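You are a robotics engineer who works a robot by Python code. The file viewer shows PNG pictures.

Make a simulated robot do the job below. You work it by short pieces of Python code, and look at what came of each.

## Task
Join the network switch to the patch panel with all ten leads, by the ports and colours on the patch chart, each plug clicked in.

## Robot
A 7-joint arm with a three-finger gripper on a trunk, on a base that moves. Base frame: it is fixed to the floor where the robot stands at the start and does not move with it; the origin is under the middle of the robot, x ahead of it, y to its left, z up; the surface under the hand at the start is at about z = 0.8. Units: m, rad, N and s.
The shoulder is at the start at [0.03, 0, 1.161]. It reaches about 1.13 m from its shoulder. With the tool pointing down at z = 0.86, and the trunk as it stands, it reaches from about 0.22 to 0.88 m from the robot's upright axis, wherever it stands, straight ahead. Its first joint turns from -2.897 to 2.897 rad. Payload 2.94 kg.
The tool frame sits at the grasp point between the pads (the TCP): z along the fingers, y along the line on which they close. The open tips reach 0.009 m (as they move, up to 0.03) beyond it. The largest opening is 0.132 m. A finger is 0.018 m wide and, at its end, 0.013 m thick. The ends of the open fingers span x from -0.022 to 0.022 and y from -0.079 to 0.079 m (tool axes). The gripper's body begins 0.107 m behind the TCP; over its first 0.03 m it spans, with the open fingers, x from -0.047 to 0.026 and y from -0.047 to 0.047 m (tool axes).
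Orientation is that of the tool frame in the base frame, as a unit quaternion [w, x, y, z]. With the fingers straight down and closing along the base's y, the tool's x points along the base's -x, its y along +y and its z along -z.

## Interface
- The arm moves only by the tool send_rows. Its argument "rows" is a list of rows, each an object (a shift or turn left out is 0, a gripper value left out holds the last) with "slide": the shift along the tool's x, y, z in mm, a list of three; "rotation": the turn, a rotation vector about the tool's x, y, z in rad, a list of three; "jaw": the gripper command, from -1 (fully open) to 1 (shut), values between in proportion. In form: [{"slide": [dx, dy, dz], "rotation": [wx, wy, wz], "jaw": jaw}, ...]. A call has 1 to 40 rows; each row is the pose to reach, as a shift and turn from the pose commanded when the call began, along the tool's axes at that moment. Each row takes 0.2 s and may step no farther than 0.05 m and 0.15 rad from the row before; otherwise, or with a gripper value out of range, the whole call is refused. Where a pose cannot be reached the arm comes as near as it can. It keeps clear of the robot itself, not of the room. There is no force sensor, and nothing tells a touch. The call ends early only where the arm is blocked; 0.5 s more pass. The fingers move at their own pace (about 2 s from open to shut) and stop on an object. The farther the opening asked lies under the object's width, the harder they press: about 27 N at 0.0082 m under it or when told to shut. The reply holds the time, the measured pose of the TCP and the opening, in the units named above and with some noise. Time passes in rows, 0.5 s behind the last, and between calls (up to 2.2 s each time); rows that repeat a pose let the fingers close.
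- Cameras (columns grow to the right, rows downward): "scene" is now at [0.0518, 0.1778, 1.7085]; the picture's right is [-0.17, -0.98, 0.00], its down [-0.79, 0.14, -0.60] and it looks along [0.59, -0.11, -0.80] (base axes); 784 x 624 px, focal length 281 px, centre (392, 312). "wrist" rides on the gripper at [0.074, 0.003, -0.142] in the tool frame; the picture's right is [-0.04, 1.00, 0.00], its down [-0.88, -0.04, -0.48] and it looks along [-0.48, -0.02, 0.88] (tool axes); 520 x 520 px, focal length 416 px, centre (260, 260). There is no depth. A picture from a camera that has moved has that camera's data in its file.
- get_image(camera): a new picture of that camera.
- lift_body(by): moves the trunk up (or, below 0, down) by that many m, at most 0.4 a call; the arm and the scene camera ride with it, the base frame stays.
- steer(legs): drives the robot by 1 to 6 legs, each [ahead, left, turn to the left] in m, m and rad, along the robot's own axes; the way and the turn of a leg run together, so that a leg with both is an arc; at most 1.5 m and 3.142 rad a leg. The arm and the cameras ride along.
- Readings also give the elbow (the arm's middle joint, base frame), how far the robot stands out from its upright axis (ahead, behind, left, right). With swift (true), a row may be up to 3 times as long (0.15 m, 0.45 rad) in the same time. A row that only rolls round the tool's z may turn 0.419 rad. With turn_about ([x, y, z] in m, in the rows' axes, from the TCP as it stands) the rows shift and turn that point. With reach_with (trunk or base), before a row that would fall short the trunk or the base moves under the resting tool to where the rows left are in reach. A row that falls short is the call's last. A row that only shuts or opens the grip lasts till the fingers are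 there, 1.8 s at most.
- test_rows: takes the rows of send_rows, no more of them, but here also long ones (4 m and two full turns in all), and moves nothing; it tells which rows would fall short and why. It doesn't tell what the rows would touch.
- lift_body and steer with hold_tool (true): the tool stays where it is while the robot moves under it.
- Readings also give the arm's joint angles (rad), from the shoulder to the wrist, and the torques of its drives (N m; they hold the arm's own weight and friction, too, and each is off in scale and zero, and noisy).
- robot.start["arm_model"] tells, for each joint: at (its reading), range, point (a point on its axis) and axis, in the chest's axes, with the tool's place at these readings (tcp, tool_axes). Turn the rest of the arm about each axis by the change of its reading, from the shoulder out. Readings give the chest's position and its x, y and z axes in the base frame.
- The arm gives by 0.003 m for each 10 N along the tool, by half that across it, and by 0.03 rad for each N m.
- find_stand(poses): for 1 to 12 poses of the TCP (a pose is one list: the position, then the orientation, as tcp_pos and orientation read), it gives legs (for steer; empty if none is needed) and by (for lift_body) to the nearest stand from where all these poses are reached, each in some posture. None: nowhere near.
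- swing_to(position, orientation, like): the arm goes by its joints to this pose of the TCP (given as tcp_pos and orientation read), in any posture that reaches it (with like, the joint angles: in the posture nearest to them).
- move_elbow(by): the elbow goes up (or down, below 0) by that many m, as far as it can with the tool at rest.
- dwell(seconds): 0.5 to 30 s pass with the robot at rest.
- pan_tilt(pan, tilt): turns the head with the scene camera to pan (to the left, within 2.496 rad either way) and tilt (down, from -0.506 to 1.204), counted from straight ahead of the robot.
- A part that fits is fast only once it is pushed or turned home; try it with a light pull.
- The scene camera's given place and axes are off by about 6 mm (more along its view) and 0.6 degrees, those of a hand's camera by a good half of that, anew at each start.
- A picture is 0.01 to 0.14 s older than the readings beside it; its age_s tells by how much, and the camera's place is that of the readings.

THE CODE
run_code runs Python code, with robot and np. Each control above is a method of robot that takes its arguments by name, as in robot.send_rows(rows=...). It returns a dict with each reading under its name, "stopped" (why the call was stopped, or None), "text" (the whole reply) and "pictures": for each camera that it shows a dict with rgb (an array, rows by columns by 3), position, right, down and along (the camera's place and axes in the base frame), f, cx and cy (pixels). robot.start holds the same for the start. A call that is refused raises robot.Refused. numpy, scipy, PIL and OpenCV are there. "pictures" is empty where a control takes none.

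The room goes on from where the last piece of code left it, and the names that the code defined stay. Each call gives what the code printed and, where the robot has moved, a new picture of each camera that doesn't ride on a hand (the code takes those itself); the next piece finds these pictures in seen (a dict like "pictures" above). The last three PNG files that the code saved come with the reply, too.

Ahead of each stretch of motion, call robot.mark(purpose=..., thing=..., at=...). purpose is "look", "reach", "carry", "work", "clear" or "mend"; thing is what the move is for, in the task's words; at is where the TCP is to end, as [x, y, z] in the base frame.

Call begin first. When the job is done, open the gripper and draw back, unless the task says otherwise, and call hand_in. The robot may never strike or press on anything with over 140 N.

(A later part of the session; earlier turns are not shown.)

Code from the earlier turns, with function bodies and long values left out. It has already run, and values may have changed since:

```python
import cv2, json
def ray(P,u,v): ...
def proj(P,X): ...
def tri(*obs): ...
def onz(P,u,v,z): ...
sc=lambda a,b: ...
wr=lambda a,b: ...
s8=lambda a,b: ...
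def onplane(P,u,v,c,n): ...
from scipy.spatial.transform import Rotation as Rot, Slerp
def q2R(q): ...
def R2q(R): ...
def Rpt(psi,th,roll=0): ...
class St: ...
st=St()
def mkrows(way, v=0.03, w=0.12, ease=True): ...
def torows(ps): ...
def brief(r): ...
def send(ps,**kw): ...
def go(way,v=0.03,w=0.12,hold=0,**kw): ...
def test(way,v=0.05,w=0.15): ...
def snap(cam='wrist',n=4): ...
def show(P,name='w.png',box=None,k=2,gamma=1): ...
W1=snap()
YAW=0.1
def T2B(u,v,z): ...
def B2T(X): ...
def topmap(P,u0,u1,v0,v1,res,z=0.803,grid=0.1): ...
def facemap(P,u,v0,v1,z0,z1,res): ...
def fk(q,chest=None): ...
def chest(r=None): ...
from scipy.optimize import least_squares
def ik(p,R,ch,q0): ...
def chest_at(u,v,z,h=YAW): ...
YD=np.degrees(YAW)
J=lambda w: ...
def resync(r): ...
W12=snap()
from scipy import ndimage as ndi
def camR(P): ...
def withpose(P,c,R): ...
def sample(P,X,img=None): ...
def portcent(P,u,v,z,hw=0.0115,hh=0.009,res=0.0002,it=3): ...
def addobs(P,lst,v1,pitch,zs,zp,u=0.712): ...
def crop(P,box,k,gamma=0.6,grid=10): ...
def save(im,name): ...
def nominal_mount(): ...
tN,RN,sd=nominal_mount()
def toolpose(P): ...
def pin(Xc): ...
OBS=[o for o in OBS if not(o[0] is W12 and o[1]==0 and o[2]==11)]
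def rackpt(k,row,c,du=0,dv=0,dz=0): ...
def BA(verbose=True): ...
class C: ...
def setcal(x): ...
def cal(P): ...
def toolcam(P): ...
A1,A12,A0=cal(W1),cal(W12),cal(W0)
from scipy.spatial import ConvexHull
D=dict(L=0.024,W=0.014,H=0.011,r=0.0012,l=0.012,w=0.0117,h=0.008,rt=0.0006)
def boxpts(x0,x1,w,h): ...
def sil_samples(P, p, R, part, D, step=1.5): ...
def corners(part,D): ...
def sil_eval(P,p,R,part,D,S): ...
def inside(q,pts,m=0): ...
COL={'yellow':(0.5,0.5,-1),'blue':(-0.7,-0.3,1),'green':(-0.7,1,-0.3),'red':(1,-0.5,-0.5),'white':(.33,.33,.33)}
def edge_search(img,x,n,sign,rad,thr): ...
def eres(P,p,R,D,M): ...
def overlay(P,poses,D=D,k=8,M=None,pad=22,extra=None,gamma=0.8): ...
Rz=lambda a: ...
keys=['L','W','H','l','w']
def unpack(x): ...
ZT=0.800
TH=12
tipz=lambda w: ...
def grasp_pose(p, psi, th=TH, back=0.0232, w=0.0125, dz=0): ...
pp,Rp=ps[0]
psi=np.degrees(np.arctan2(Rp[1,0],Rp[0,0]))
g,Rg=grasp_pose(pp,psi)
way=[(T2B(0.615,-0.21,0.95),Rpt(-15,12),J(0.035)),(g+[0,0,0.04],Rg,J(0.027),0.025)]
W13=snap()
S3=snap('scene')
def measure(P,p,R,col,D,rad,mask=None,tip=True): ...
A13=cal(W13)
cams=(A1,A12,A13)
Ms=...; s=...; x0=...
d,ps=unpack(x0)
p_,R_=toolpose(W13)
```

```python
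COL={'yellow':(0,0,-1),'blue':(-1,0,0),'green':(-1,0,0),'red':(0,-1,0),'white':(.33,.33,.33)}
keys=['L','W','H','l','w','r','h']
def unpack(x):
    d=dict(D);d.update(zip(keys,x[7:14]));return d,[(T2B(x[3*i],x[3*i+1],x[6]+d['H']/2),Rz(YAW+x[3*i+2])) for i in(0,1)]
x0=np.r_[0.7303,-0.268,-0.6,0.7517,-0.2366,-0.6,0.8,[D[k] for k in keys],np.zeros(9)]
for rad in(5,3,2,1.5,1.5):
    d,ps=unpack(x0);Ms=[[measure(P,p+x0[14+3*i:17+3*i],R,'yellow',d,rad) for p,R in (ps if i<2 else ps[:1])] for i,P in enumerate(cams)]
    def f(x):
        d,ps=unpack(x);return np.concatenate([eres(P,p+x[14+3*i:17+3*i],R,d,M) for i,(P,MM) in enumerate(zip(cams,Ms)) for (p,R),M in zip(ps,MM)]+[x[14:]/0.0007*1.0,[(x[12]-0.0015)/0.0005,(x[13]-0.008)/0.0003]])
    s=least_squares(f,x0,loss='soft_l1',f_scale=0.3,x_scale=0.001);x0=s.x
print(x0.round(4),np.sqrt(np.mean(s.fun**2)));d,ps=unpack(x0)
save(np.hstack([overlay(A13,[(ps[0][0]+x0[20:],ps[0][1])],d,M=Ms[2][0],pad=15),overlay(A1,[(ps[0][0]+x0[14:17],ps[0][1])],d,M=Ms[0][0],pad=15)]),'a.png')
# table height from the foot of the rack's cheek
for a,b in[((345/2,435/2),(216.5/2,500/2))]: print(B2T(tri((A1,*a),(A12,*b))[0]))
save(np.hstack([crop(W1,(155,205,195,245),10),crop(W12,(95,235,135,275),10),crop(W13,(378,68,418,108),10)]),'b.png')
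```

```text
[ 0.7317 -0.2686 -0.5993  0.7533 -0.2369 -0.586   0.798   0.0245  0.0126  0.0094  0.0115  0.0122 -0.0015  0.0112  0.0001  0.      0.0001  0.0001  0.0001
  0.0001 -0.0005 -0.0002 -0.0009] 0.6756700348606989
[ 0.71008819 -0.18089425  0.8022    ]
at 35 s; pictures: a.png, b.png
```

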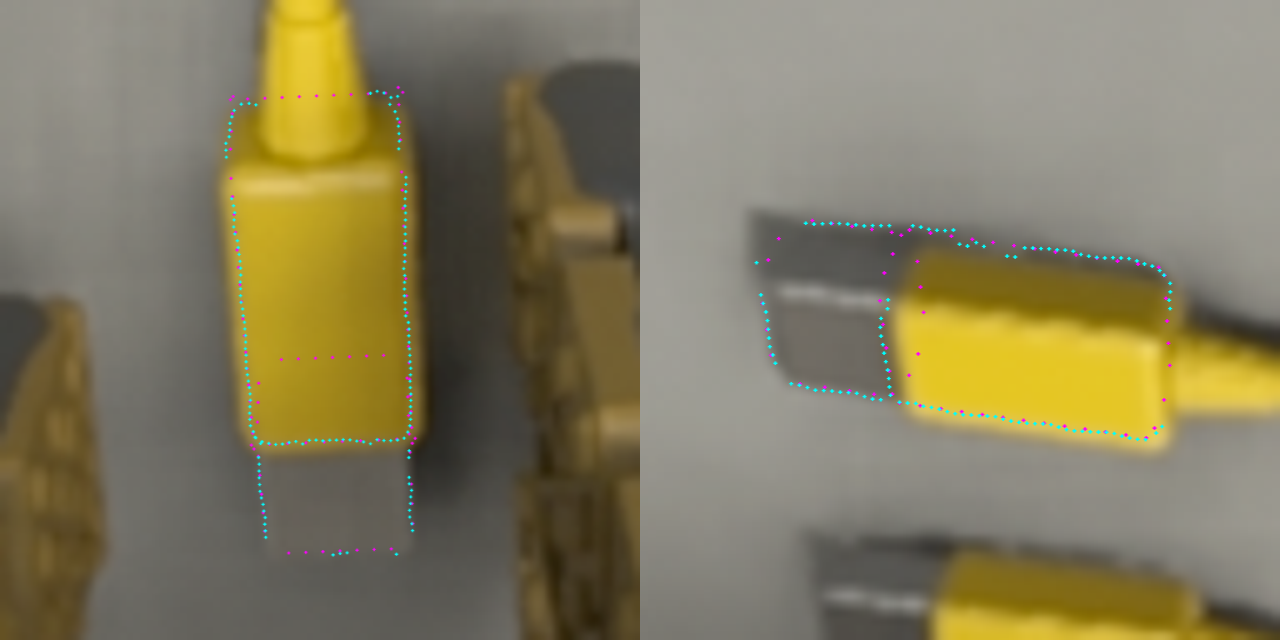

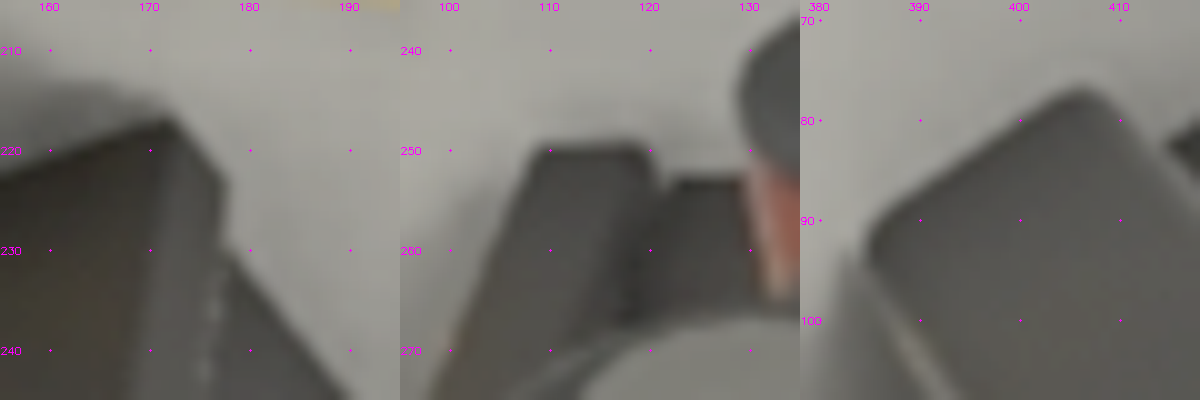

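```python
def lin(im):
    a=im/255.;return np.where(a<0.04045,a/12.92,((a+0.055)/1.055)**2.4)
COL={'yellow':(0,0,-1),'blue':(-1,0,0),'green':(-1,0,0),'red':(0,-1,0),'white':(.33,.33,.33)}
COL2={'yellow':(0.5,0.5,-1),'blue':(-0.7,-0.3,1),'green':(-0.7,1,-0.3),'red':(1,-0.5,-0.5),'white':(.33,.33,.33)}
def measure(P,p,R,col,D,rad,mask=None,tip=True,mode=0):
    L=lin(P['rgb'].astype(float))*255;out=[]
    body=proj(P,p+boxpts(-D['L'],0,D['W'],D['H'])@R.T)
    a=np.linspace(0,2*np.pi,12,endpoint=False)
    boot=proj(P,p+np.vstack([np.c_[np.full(12,x_),r_*np.cos(a),r_*np.sin(a)] for x_,r_ in((-D['L'],0.0038),(-D['L']-0.02,0.0025))])@R.T)
    for part in ('body','tip') if tip else ('body',):
        S=np.array(sil_samples(P,p,R,part,D,1.0));x,n,X=sil_eval(P,p,R,part,D,S)
        ok=(x>3).all(1)&(x<517).all(1)
        if part=='body':
            ok&=~inside(boot,x,1.0);sign=1;thr=3
            if col=='white' or mode==0: img=L@np.array(COL2[col])
            else: img=100*(L@np.array(COL2[col]))/(L.mean(-1)+8)
        else: ok&=~inside(body,x,1.5);img=L.mean(-1);sign=0;thr=2
        if mask is not None: ok&=~mask[np.clip(x[:,1],0,519).astype(int),np.clip(x[:,0],0,519).astype(int)]
        if ok.sum()==0: continue
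        S,x,n=S[ok],x[ok],n[ok];off,g=edge_search(img,x,n,sign,rad,thr)
        if g.sum(): out.append((part,S[g],(x+n*off[:,None])[g]))
    return out
ims=[]
for mode in(0,1):
  x0=np.r_[0.7303,-0.268,-0.6,0.7517,-0.2366,-0.6,0.8,[D[k] for k in keys],np.zeros(9)]
  for rad in(5,3,2,1.5,1.5):
    d,ps=unpack(x0);Ms=[[measure(P,p+x0[14+3*i:17+3*i],R,'yellow',d,rad,mode=mode) for p,R in (ps if i<2 else ps[:1])] for i,P in enumerate(cams)]
    def f(x):
        d,ps=unpack(x);return np.concatenate([eres(P,p+x[14+3*i:17+3*i],R,d,M) for i,(P,MM) in enumerate(zip(cams,Ms)) for (p,R),M in zip(ps,MM)]+[x[14:]/0.0007*1.0,np.full(30,(x[12]-0.0015)/0.0005),np.full(30,(x[13]-0.008)/0.0003)])
    s=least_squares(f,x0,loss='soft_l1',f_scale=0.3,x_scale=0.001);x0=s.x
  print(x0.round(4),np.sqrt(np.mean(s.fun**2)));d,ps=unpack(x0)
  ims.append(np.hstack([overlay(A13,[(ps[0][0]+x0[20:],ps[0][1])],d,M=Ms[2][0],pad=15),overlay(A1,[(ps[0][0]+x0[14:17],ps[0][1])],d,M=Ms[0][0],pad=15)]))
save(np.vstack(ims),'a.png')
for a,b,c in[((172.3,216.6),(108.7,249.5),(384,91.5)),((178,223.3),(120,249.2),(406.5,75.8))]: X,e=tri((A1,*a),(A12,*b),(A13,*c));print(B2T(X),e)
```

```text
[ 0.7298 -0.2678 -0.6018  0.7511 -0.2365 -0.6042  0.8009  0.0252  0.0135  0.0111  0.0122  0.0118  0.0015  0.008  -0.     -0.0005 -0.0001  0.0004  0.
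 -0.     -0.0002  0.0004  0.0002] 0.3005709697497299
[ 0.7307 -0.2684 -0.6009  0.752  -0.237  -0.6043  0.8003  0.0263  0.0145  0.0117  0.0113  0.0117  0.0015  0.008  -0.0001 -0.0001  0.      0.0006 -0.0001
  0.0004 -0.0001  0.0002 -0.0009] 0.25894846391507237
[ 0.71027721 -0.18101372  0.8009    ] [0.0, 0.0004, 0.0004]
[ 0.71050949 -0.17068531  0.8002    ] [0.0003, 0.0008, 0.0006]
at 35 s; pictures: a.png
```

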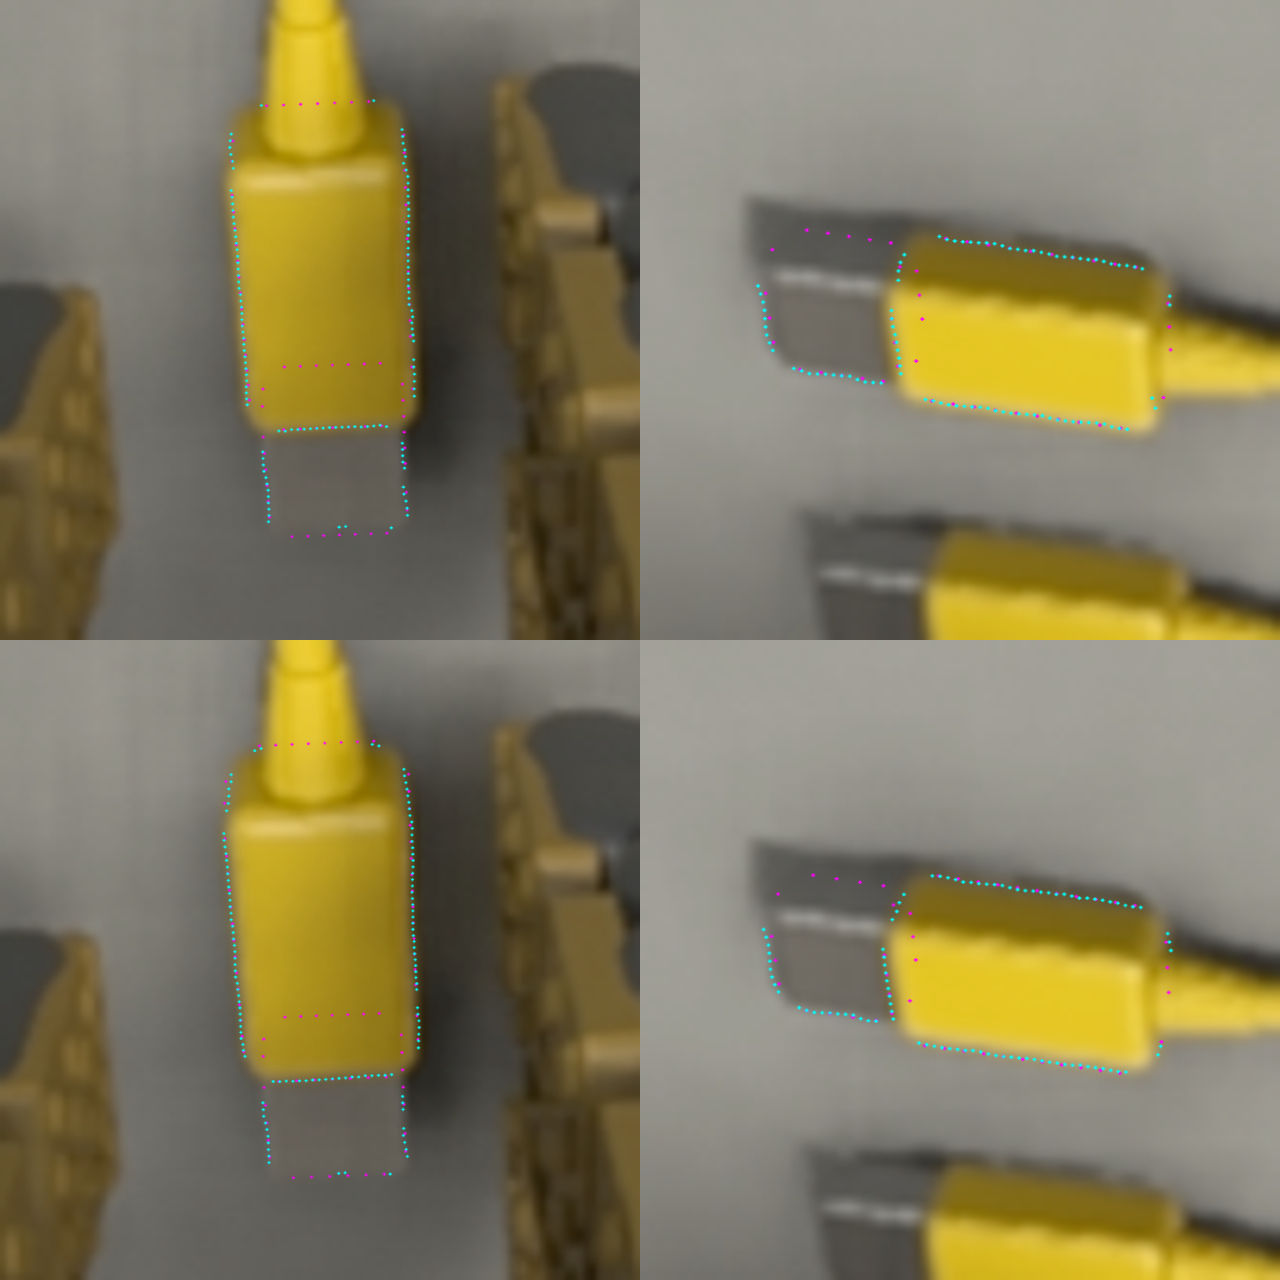

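```python
D.update(L=0.0262,W=0.0144,H=0.0116,l=0.0115,w=0.0117,r=0.0015,h=0.008);ZT=0.8002
DW=dict(D);DW.update(L=0.0255,W=0.0137,H=0.0112,l=0.012)
Dof=lambda col:DW if col=='white' else D
def fit_flat(P,p,psi,col,rads=(6,4,2.5,1.5,1.5),mask=None,zs=0.0007,side=False,tip=False):
    d=Dof(col);h=d['W' if side else 'H']/2;x=np.r_[p[0],p[1],ZT+h,np.radians(psi)]
    Rr=Rot.from_euler('x',90 if side else 0,degrees=True).as_matrix()
    for rad in rads:
        M=measure(P,x[:3],Rz(x[3])@Rr,col,d,rad,mask,tip=tip,mode=1)
        s=least_squares(lambda x:np.r_[eres(P,x[:3],Rz(x[3])@Rr,d,M),np.full(16,(x[2]-ZT-h)/zs*0.3)],x,loss='soft_l1',f_scale=0.3,x_scale=[1e-3]*3+[0.05]);x=s.x
    print('flat fit T',B2T(x[:3]).round(4),'psiT',round(np.degrees(x[3])-YD,1),'rms',np.sqrt(np.mean(s.fun[:-16]**2)).round(2),'n',len(s.fun)-16)
    return x[:3],np.degrees(x[3]),overlay(P,[(x[:3],Rz(x[3])@Rr)],d,M=M,pad=25)
def tocmd(p,R,meas):
    # command that brings the measured tool pose to (p,R)
    pm,Rm=meas;return st.p+(p-pm),R@Rm.T@st.R
pp,psi,im=fit_flat(A13,pp,psi,'yellow')
g,Rg=grasp_pose(pp,psi,dz=pp[2]-D['H']/2-ZT)
gc,Rc_=tocmd(g,Rg,toolpose(W13))
robot.mark(purpose='reach',thing='yellow lead',at=g.tolist())
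r=go([(gc+[0,0,0.012],Rc_,None,0.015),(gc+[0,0,0.0015],Rc_,None,0.006)])
W14=snap();print(r['joint torques'],W13['r']['joint torques'])
A14=cal(W14);p2,psi2,im2=fit_flat(A14,pp,psi,'yellow')
p_,R_=toolpose(W14);print((p_-g)*1000)
save(np.hstack([im,im2]),'a.png');show(W14,'b.png',(160,120,360,320),5,0.8)
```

```text
flat fit T [ 0.7302 -0.2678  0.806 ] psiT -34.2 rms 0.28 n 108
t 36.1 tcp [0.7295, -0.1816, 0.8334] err mm [-1.1 -0.8 -1.2] rot [ 0.001 -0.002  0.002] grip 0.0266 stop None
[-0.09, -26.84, -20.13, -8.42, -0.01, -0.67, 0.05] [-0.01, -26.51, -20.78, -9.87, -0.01, -0.57, 0.09]
flat fit T [ 0.7308 -0.2682  0.8052] psiT -34.4 rms 0.29 n 126
[ 1.58689646 -1.24957145  1.43965445]
at 36 s; pictures: scene, a.png, b.png
```

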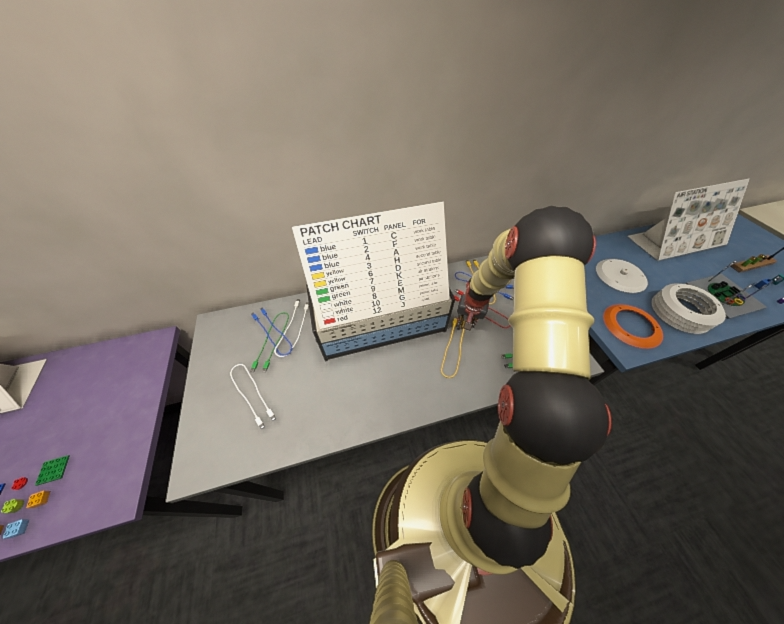

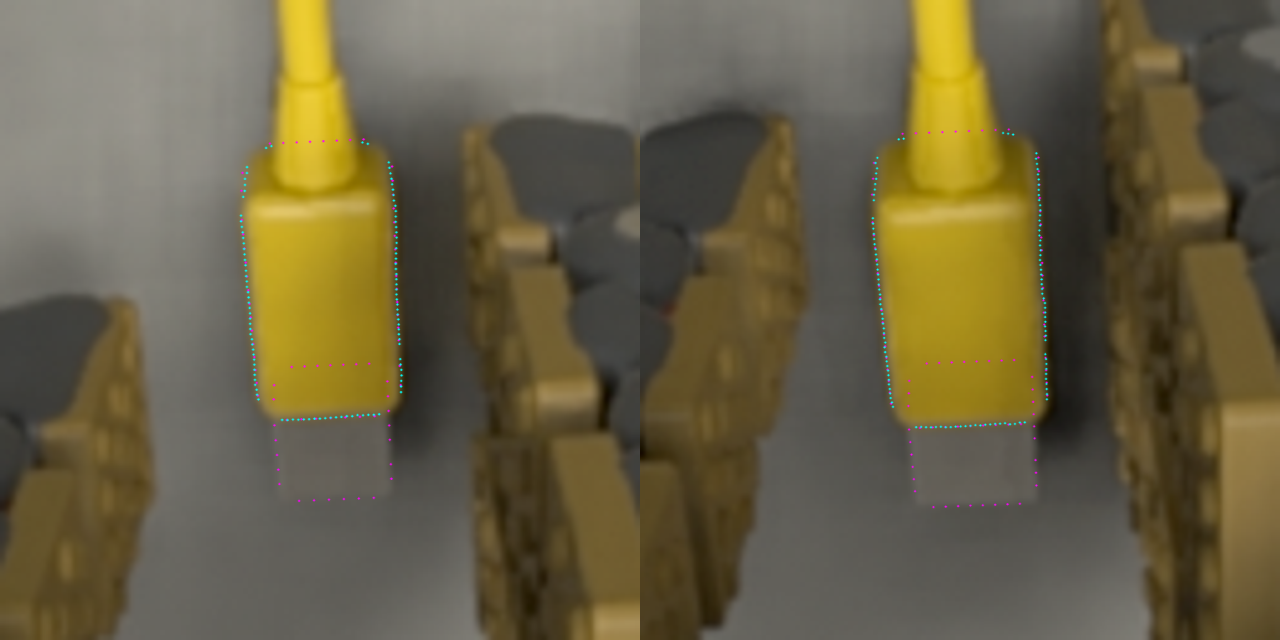

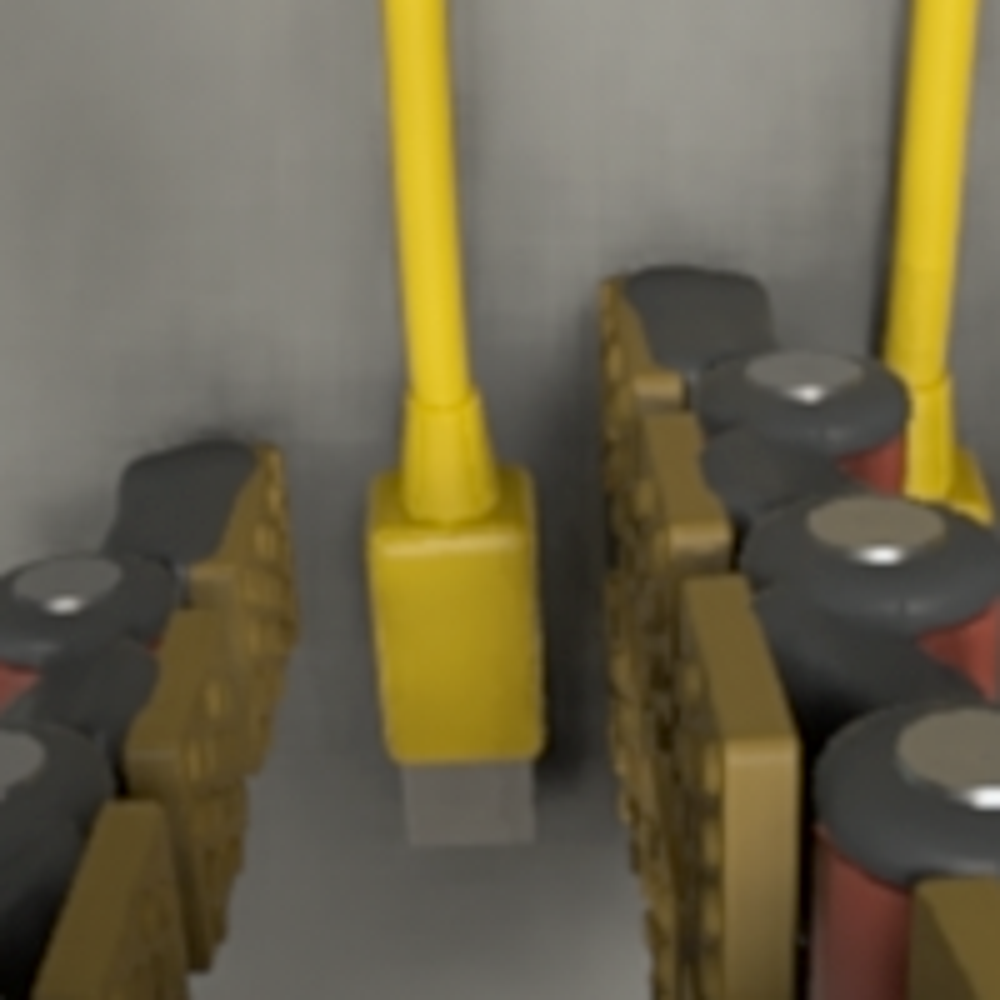

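```python
g,Rg=grasp_pose(p2,psi2,dz=0.5*(p2[2]-D['H']/2-ZT))
gc,Rc_=tocmd(g,Rg,toolpose(W14));print((gc-st.p)*1000)
r=send([(gc+[0,0,0.0005],Rc_,J(0.018)),(gc,Rc_,J(0.008))]+[(gc,Rc_,1.0)]*3)
W15=snap();print(r['joint torques'])
show(W15,'a.png',(180,140,340,300),6,0.8)
p_,R_=toolpose(W15);print((p_-g)*1000)
robot.mark(purpose='carry',thing='yellow lead',at=T2B(0.68,0.162,0.885).tolist())
r=go([(gc+T2B(-0.01,0,0.03),Rc_)],v=0.012)
W16=snap();show(W16,'b.png',(180,140,340,300),6,0.8)
```

```text
[-0.97243167  1.05404266 -1.85770503]
t 37.8 tcp [0.7274, -0.1786, 0.8324] err mm [-2.2  1.1 -0.3] rot [-0.001 -0.001 -0.002] grip 0.0139 stop None
[0.2, -26.08, -19.49, -8.28, -0.13, -0.23, 0.01]
[-1.57849728  1.94380362  1.30328595]
t 39.5 tcp [0.7184, -0.1808, 0.8616] err mm [-1.3 -0.1 -1.1] rot [-0.003 -0.001 -0.   ] grip 0.0139 stop None
at 40 s; pictures: scene, a.png, b.png
```

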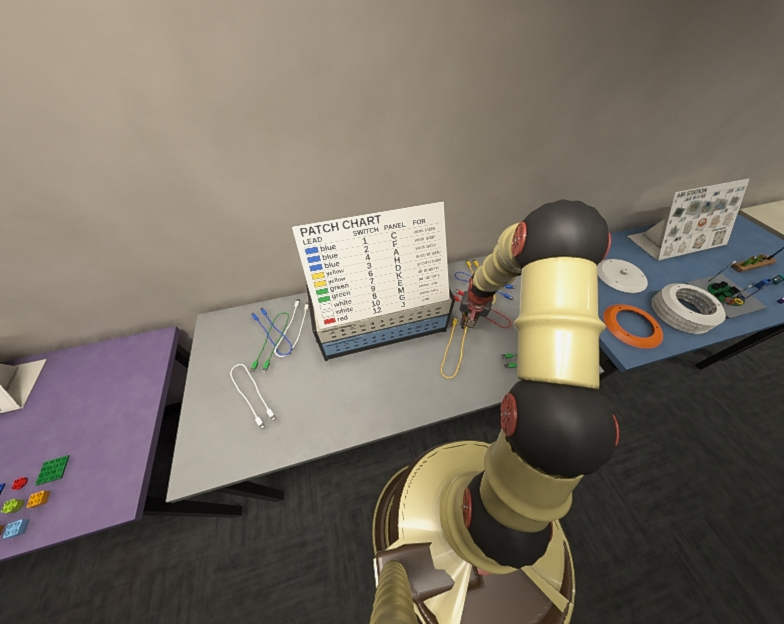

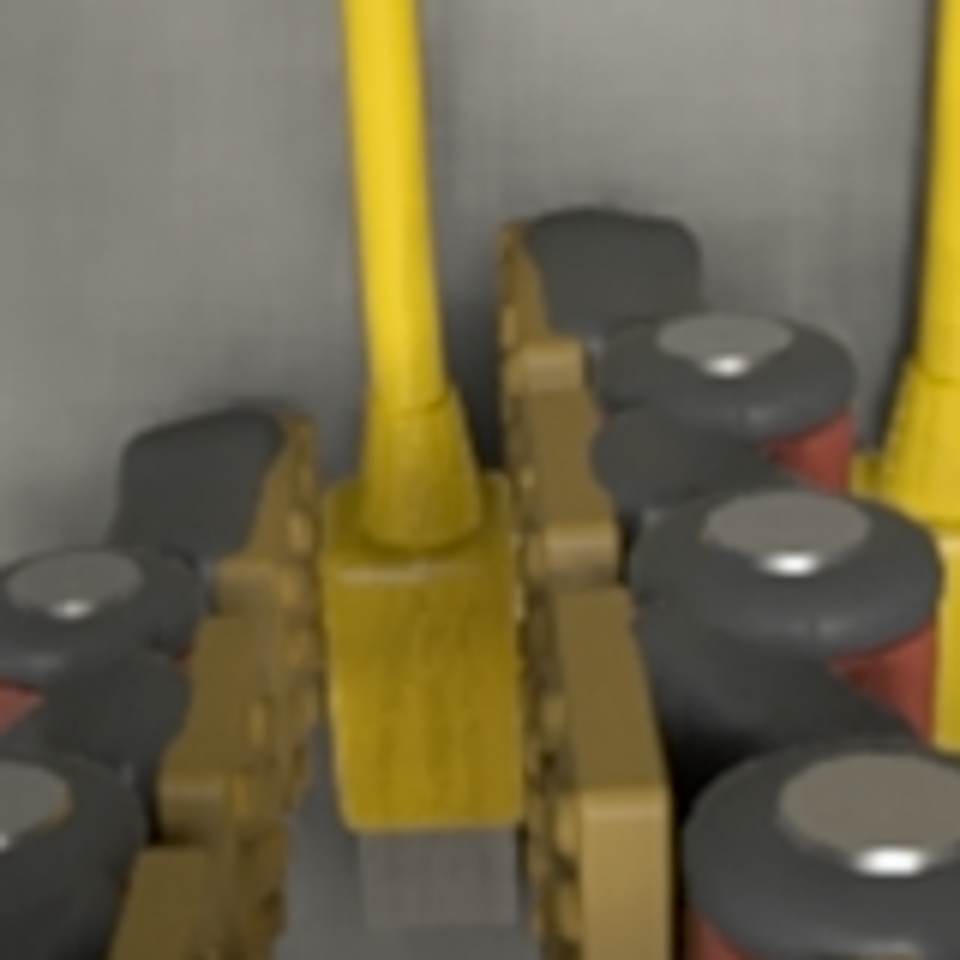

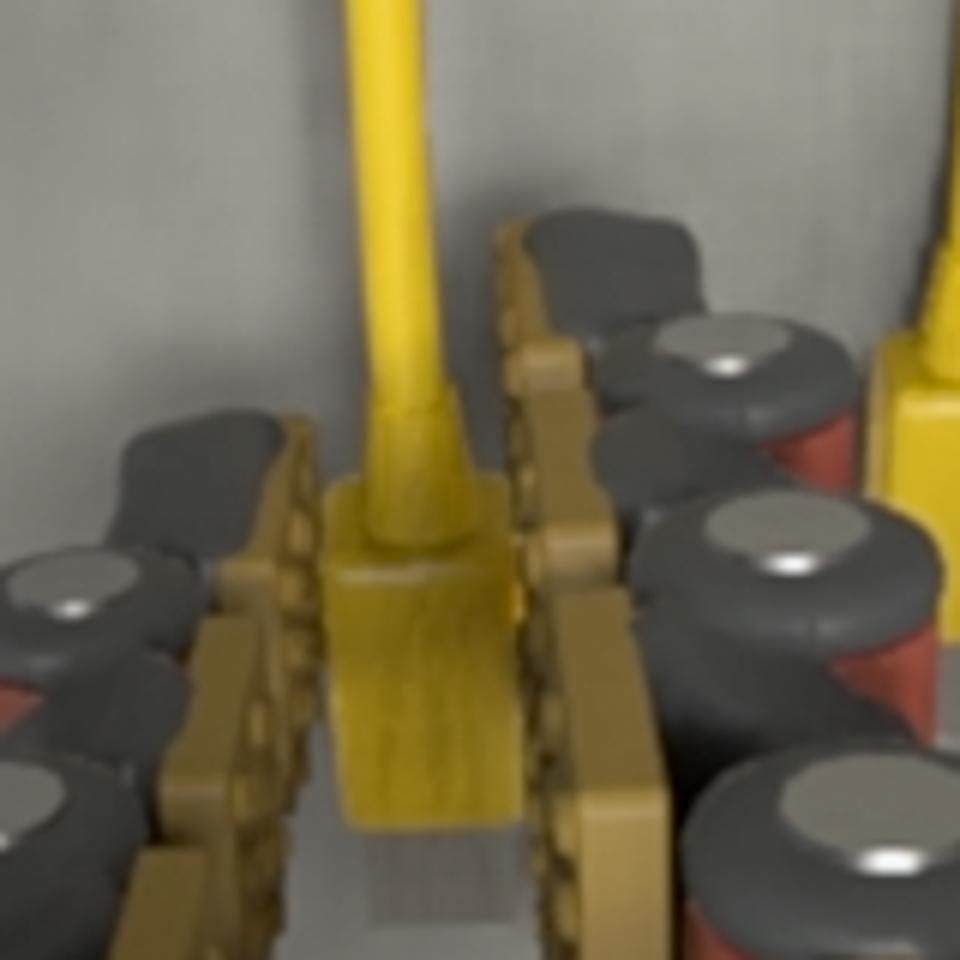

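```python
W17=snap()
def shift(Pa,Pb,box):
    a=Pa['rgb'][box[1]:box[3],box[0]:box[2]].mean(-1).astype(np.float32);b=Pb['rgb'][box[1]:box[3],box[0]:box[2]].mean(-1).astype(np.float32)
    return np.round(cv2.phaseCorrelate(a,b,cv2.createHanningWindow(a.shape[::-1],cv2.CV_32F))[0],2)
print(shift(W16,W17,(380,20,500,180)),W16['position'],W17['position'])
print(robot.get_image(camera='wrist')['text'], robot.get_image(camera='wrist')['taken'])
for P in(W13,W14,W15,W16,W17):
    p,R=toolpose(P);pf,Rf,_=fk(P['r']['joint angles'],chest(P['r']))
    print(((np.array(P['r']['tcp_pos'])-P['cmd'][0])*1000).round(1),((P['position']-R@tN-P['cmd'][0])*1000).round(1),((pf-P['cmd'][0])*1000).round(1),proj(cal(P),T2B(0.7103,-0.181,0.8005)).round(1),P['r']['robot x, y, heading'],P['r']['chest position'])
save(np.hstack([crop(P,(380,40,460,160),5,0.8) for P in(W14,W15,W17)]),'a.png')
```

```text
[-0.05  0.04] [ 0.6303 -0.128   0.9857] [ 0.6303 -0.128   0.9857]
taken 
[-2.6  1.1 -1.4] [-2.9  0.9 -1. ] [-4.5 -0.2  1.9] [384.7  91.8] [0.1327, 0.0214, -0.002] [0.136, 0.0198, 1.1621]
[-1.1 -0.8 -1.2] [-1.2  0.3 -1.3] [-3.7 -1.7  2.3] [410.6 113.1] [0.1327, 0.0214, -0.002] [0.1362, 0.0197, 1.1621]
[-2.2  1.1 -0.3] [-3.3  2.3  0.4] [-3.2 -0.   2.8] [405.  122.5] [0.1327, 0.0214, -0.002] [0.136, 0.02, 1.1621]
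[-1.3 -0.1 -1.1] [-2.4  0.5 -0. ] [-4.2 -2.2  2.4] [399.2 110.3] [0.1327, 0.0214, -0.002] [0.136, 0.0198, 1.1621]
[-1.3 -0.1 -1.1] [-2.4  0.5 -0. ] [-4.2 -2.2  2.4] [399.2 110.3] [0.1327, 0.0214, -0.002] [0.136, 0.0198, 1.1621]
at 40 s; pictures: a.png
```

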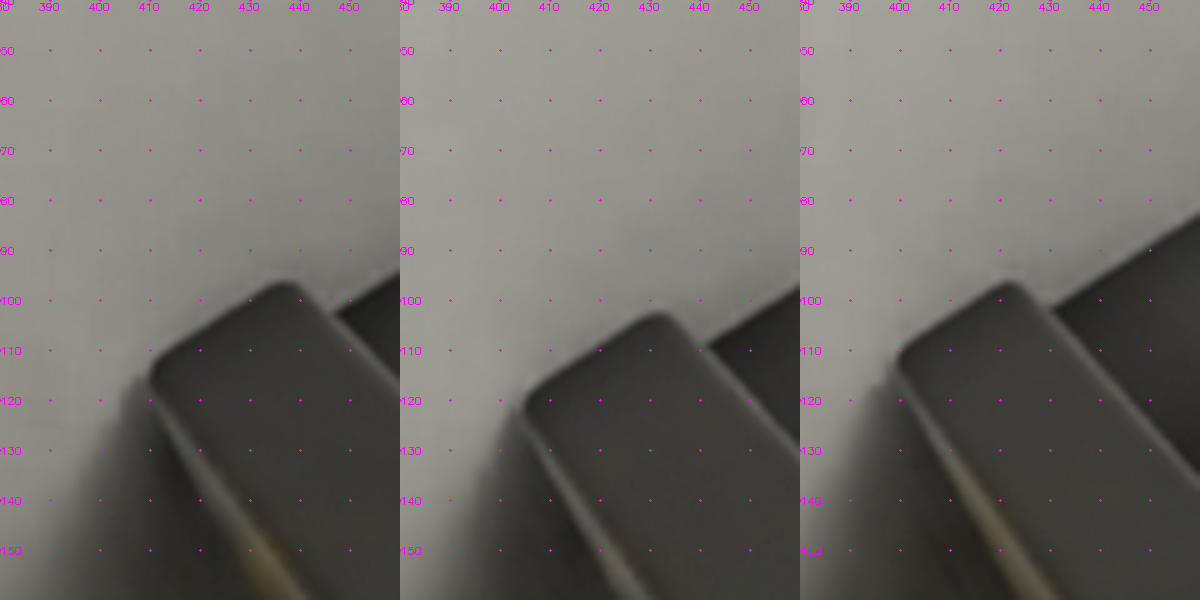

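```python
def Ralign(th): return Rpt(0,th).T   # plug-aligned axes (fwd,left,up) in the tool frame
def hand_pose(x,th=TH):
    A=Ralign(th);return A@x[:3],A@Rot.from_euler('zyx',x[3:6]).as_matrix()
def fit_hand(P,x0,col,sig=(0.004,0.001,0.0005,0.03,0.03,0.02),th=TH,rads=(6,3,2,1.5),tip=True,mask=None,verbose=True):
    Q=toolcam(P);d=Dof(col);x=np.array(x0,float);sig=np.array(sig)
    for rad in rads:
        M=measure(Q,*hand_pose(x,th),col,d,rad,mask,tip=tip,mode=1)
        s=least_squares(lambda x:np.r_[eres(Q,*hand_pose(x,th),d,M),np.tile((x-x0)/sig*0.3,16)],x,loss='soft_l1',f_scale=0.3,x_scale=[1e-3]*3+[0.05]*3);x=s.x
    if verbose: print('hand fit mm',(x[:3]*1000).round(2),'yaw,pitch,roll deg',np.degrees(x[3:]).round(1),'rms',np.sqrt(np.mean(s.fun[:-96]**2)).round(2),'n',len(s.fun)-96)
    return x,overlay(Q,[hand_pose(x,th)],d,M=M,pad=22)
p_,R_=toolpose(W14);print('W14 plug in aligned tool',(Ralign(TH).T@R_.T@(p2-p_)*1000).round(2))
xn=np.array([0.0305,0,-0.02605,0,0,0])
xa,ia=fit_hand(W15,xn,'yellow');xb,ib=fit_hand(W17,xn,'yellow')
fit_hand(W17,xn,'yellow',sig=(0.004,0.001,0.005,0.03,0.003,0.02));
save(np.hstack([ia,ib]),'a.png')
```

```text
W14 plug in aligned tool [ 27.58   0.25 -28.21]
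hand fit mm [ 29.44  -0.29 -26.56] yaw,pitch,roll deg [-1.6  0.8 -1.5] rms 0.5 n 152
hand fit mm [ 29.52  -0.01 -26.64] yaw,pitch,roll deg [-1.1  0.8  0.1] rms 0.5 n 134
hand fit mm [ 33.43  -0.35 -30.84] yaw,pitch,roll deg [-0.6 -0.   0. ] rms 0.47 n 149
at 40 s; pictures: a.png
```

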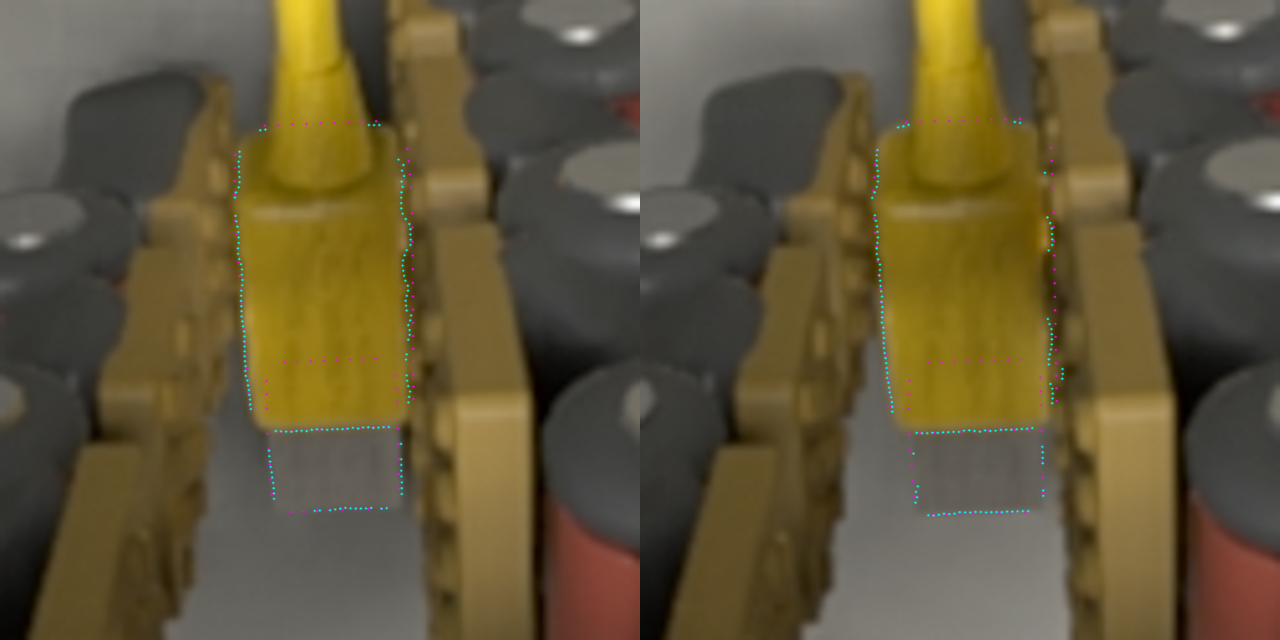

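```python
r=go([(T2B(0.63,-0.235,0.92),Rpt(-20,12)),(T2B(0.56,-0.13,0.95),Rpt(-8,12)),(T2B(0.54,0.02,0.95),Rpt(YD,12))],v=0.025)
W18=snap();show(W18,'a.png',k=1.6)
S4=snap('scene');show(S4,'b.png',(310,270,560,440),5)
```

```text
t 43.6 tcp [0.5364, 0.0756, 0.9496] err mm [ 1.1  1.8 -0.4] rot [-0.002  0.003 -0.006] grip 0.0139 stop None
at 44 s; pictures: scene, a.png, b.png
```

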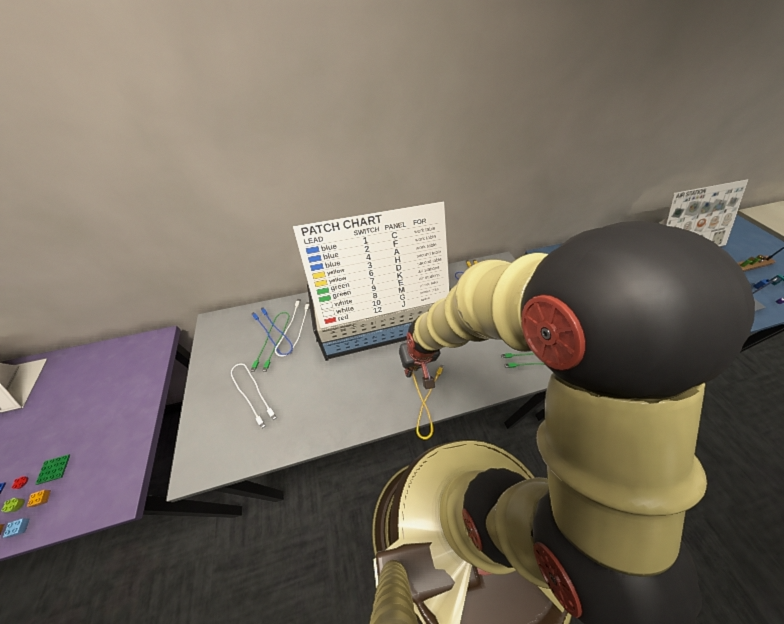

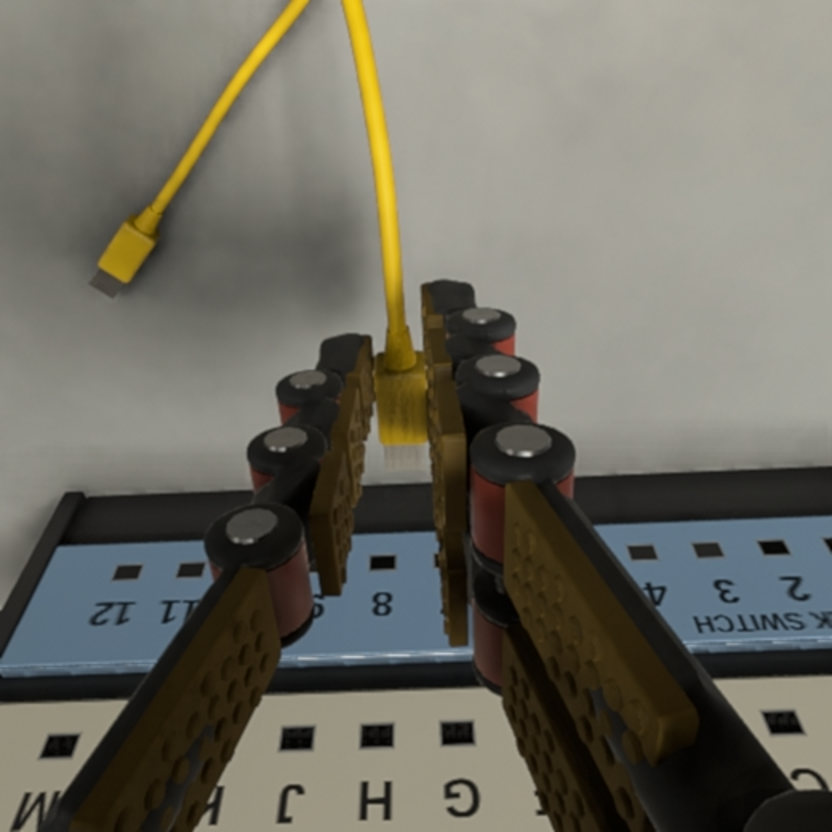

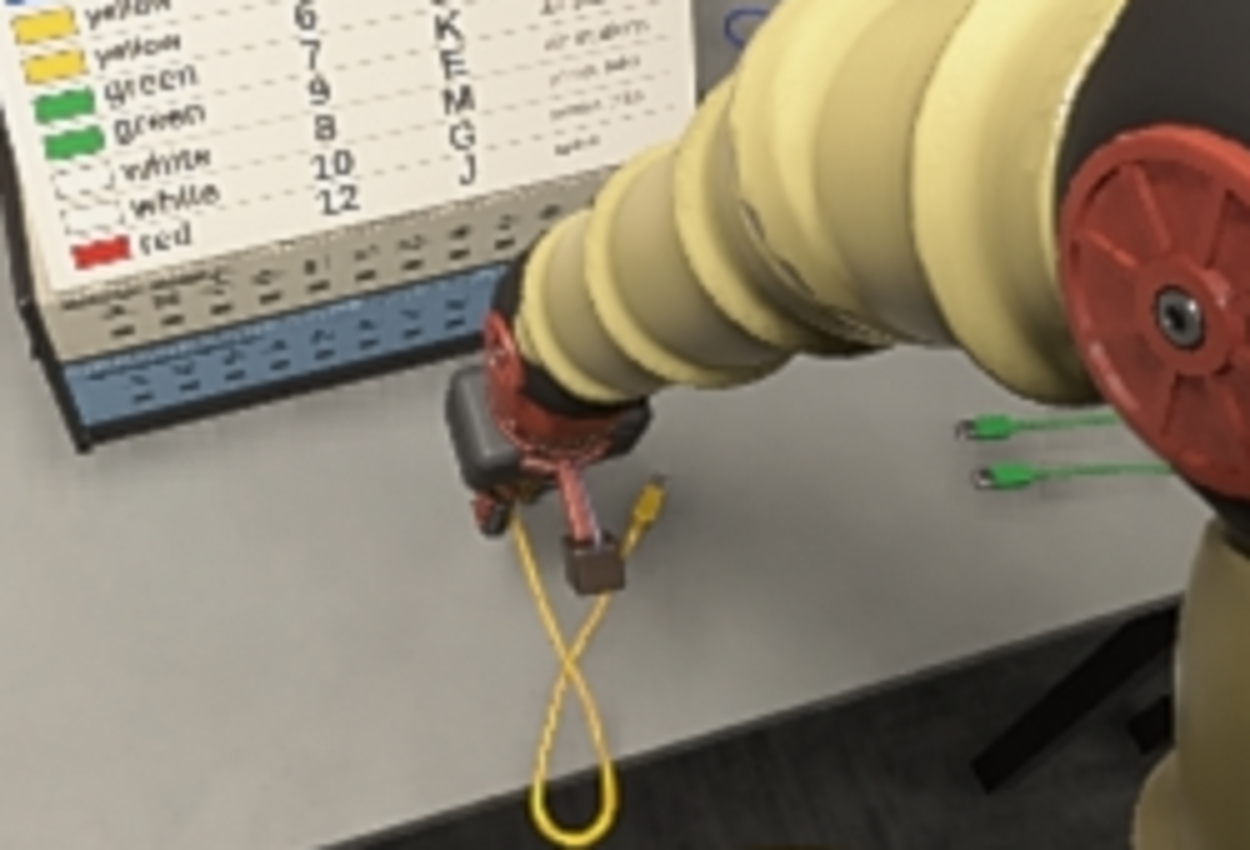

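```python
def detect_ports(A,k=None,verbose=False,hw=0.0100,hh=0.0078):
    k=C.k if k is None else k;out=[];res=0.0002
    a=np.arange(-hw,hw+1e-9,res);b=np.arange(-hh,hh+1e-9,res);AA,BB=np.meshgrid(a,b)
    Lg=lin(A['rgb'].astype(float)).mean(-1).astype(np.float32);Lg=Lg**(1/2.2)
    for row in(0,1):
        for c in range(1,13):
            X=rackpt(k,row,c)
            if (X-A['position'])@A['along']<0.05: continue
            q=proj(A,X)
            if q.min()<12 or q.max()>508: continue
            dv=dz=0
            for it in range(5):
                XX=rackpt(k,row,c,0,dv+AA,dz+BB);g=sample(A,XX,Lg)
                edge=np.r_[g[0],g[-1],g[:,0],g[:,-1]];bg=np.median(edge);dk=np.percentile(g,12)
                w=np.clip((bg*0.9-g)/(bg*0.9-(dk*0.7+0.3*bg)+1e-6),0,1)
                if w.sum()<10: break
                dv+=(w*AA).sum()/w.sum();dz+=(w*BB).sum()/w.sum()
            ok=np.abs(edge-bg).max()/(bg+1e-6);ar=w.sum()*res*res*1e6;qq=proj(A,XX)
            if verbose: print(row,c,round(dv*1e3,1),round(dz*1e3,1),round(ar),round(ok,2),round(dk/bg,2))
            if ok<0.17 and 100<ar<142 and abs(dv)<0.006 and abs(dz)<0.006 and dk<0.65*bg and qq.min()>0 and qq.max()<520: out.append((row,c,proj(A,rackpt(k,row,c,0,dv,dz))))
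    return out
def addimg(P):
    global OBS
    o=detect_ports(cal(P));OBS=[a for a in OBS if a[0] is not P]+[(P,*a) for a in o];print(P['id'],[(a[0],a[1]) for a in o]);return o
addimg(W18);addimg(W12)
x,s=BA();setcal(x)
A18=cal(W18);X=onz(A18,112/1.6,275/1.6,0.81);print(B2T(X))
fp,fpsi,im=fit_flat(A18,X,-35+YD,'yellow',zs=0.003);save(im,'a.png')
```

```text
22 [(0, 2), (0, 3), (0, 4), (0, 8), (0, 12), (1, 3), (1, 7), (1, 8), (1, 9), (1, 12)]
15 [(0, 4), (0, 9), (0, 10), (1, 5), (1, 9), (1, 10), (1, 11)]
tx -2.17 +- 0.27; ty 4.24 +- 0.25; tz 8.08 +- 0.99; rx 1.9 +- 1.21; ry 0.25 +- 1.33; rz 5.51 +- 1.08; u0 710.51 +- 0.61; vc 50.07 +- 0.52; zs 859.44 +- 0.94; zp 944.17 +- 0.93; pitch 31.92 +- 0.07; yaw -5.07 +- 1.66; tip49 29.33 +- 1.0; tip132 8.13 +- 0.94; tip12 27.76 +- 1.05; dy 0.15 +- 0.12; hw 8.99 +- 0.07; off 12.98 +- 0.09; 
chi2 34.98071649741777 98
[[ 0.3  0.2  0.3 -0.2  0.1 -0.2]
 [ 0.2 -0.3  0.2 -0.5 -0.6 -0.5]
 [-0.2 -0.1 -0.5  0.6  0.7  0.1]
 [-0.3  0.2  0.   0.3 -0.3 -0.4]]
[ 0.57318053 -0.10254497  0.81      ]
flat fit T [ 0.5731 -0.1026  0.8061] psiT -44.8 rms 0.16 n 79
at 44 s; pictures: a.png
```

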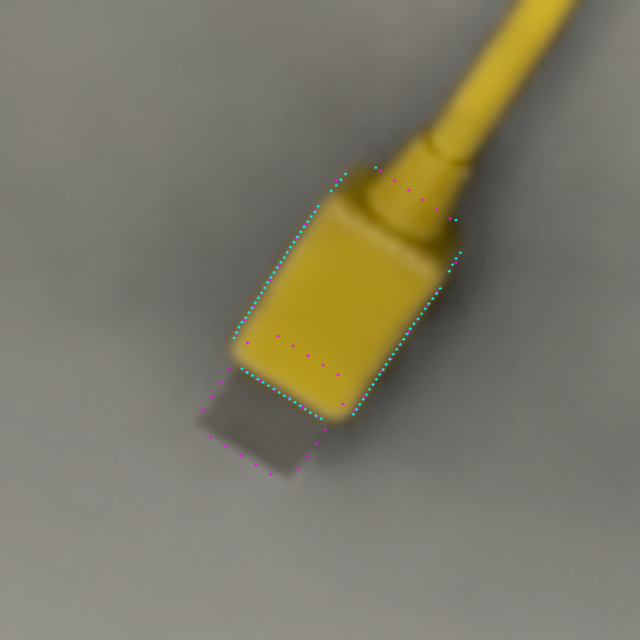

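```python
r=go([(T2B(0.56,0.10,1.04),Rpt(YD,12)),(T2B(0.585,0.28,1.07),Rpt(YD,12))],v=0.028)
W19=snap();show(W19,'a.png',k=1.6)
S5=snap('scene');show(S5,'b.png',(220,280,470,470),5)
```

```text
t 46.8 tcp [0.5552, 0.3414, 1.065] err mm [ 1.1  4.4 -5. ] rot [-0.002  0.003 -0.006] grip 0.0139 stop None
at 47 s; pictures: scene, a.png, b.png
```

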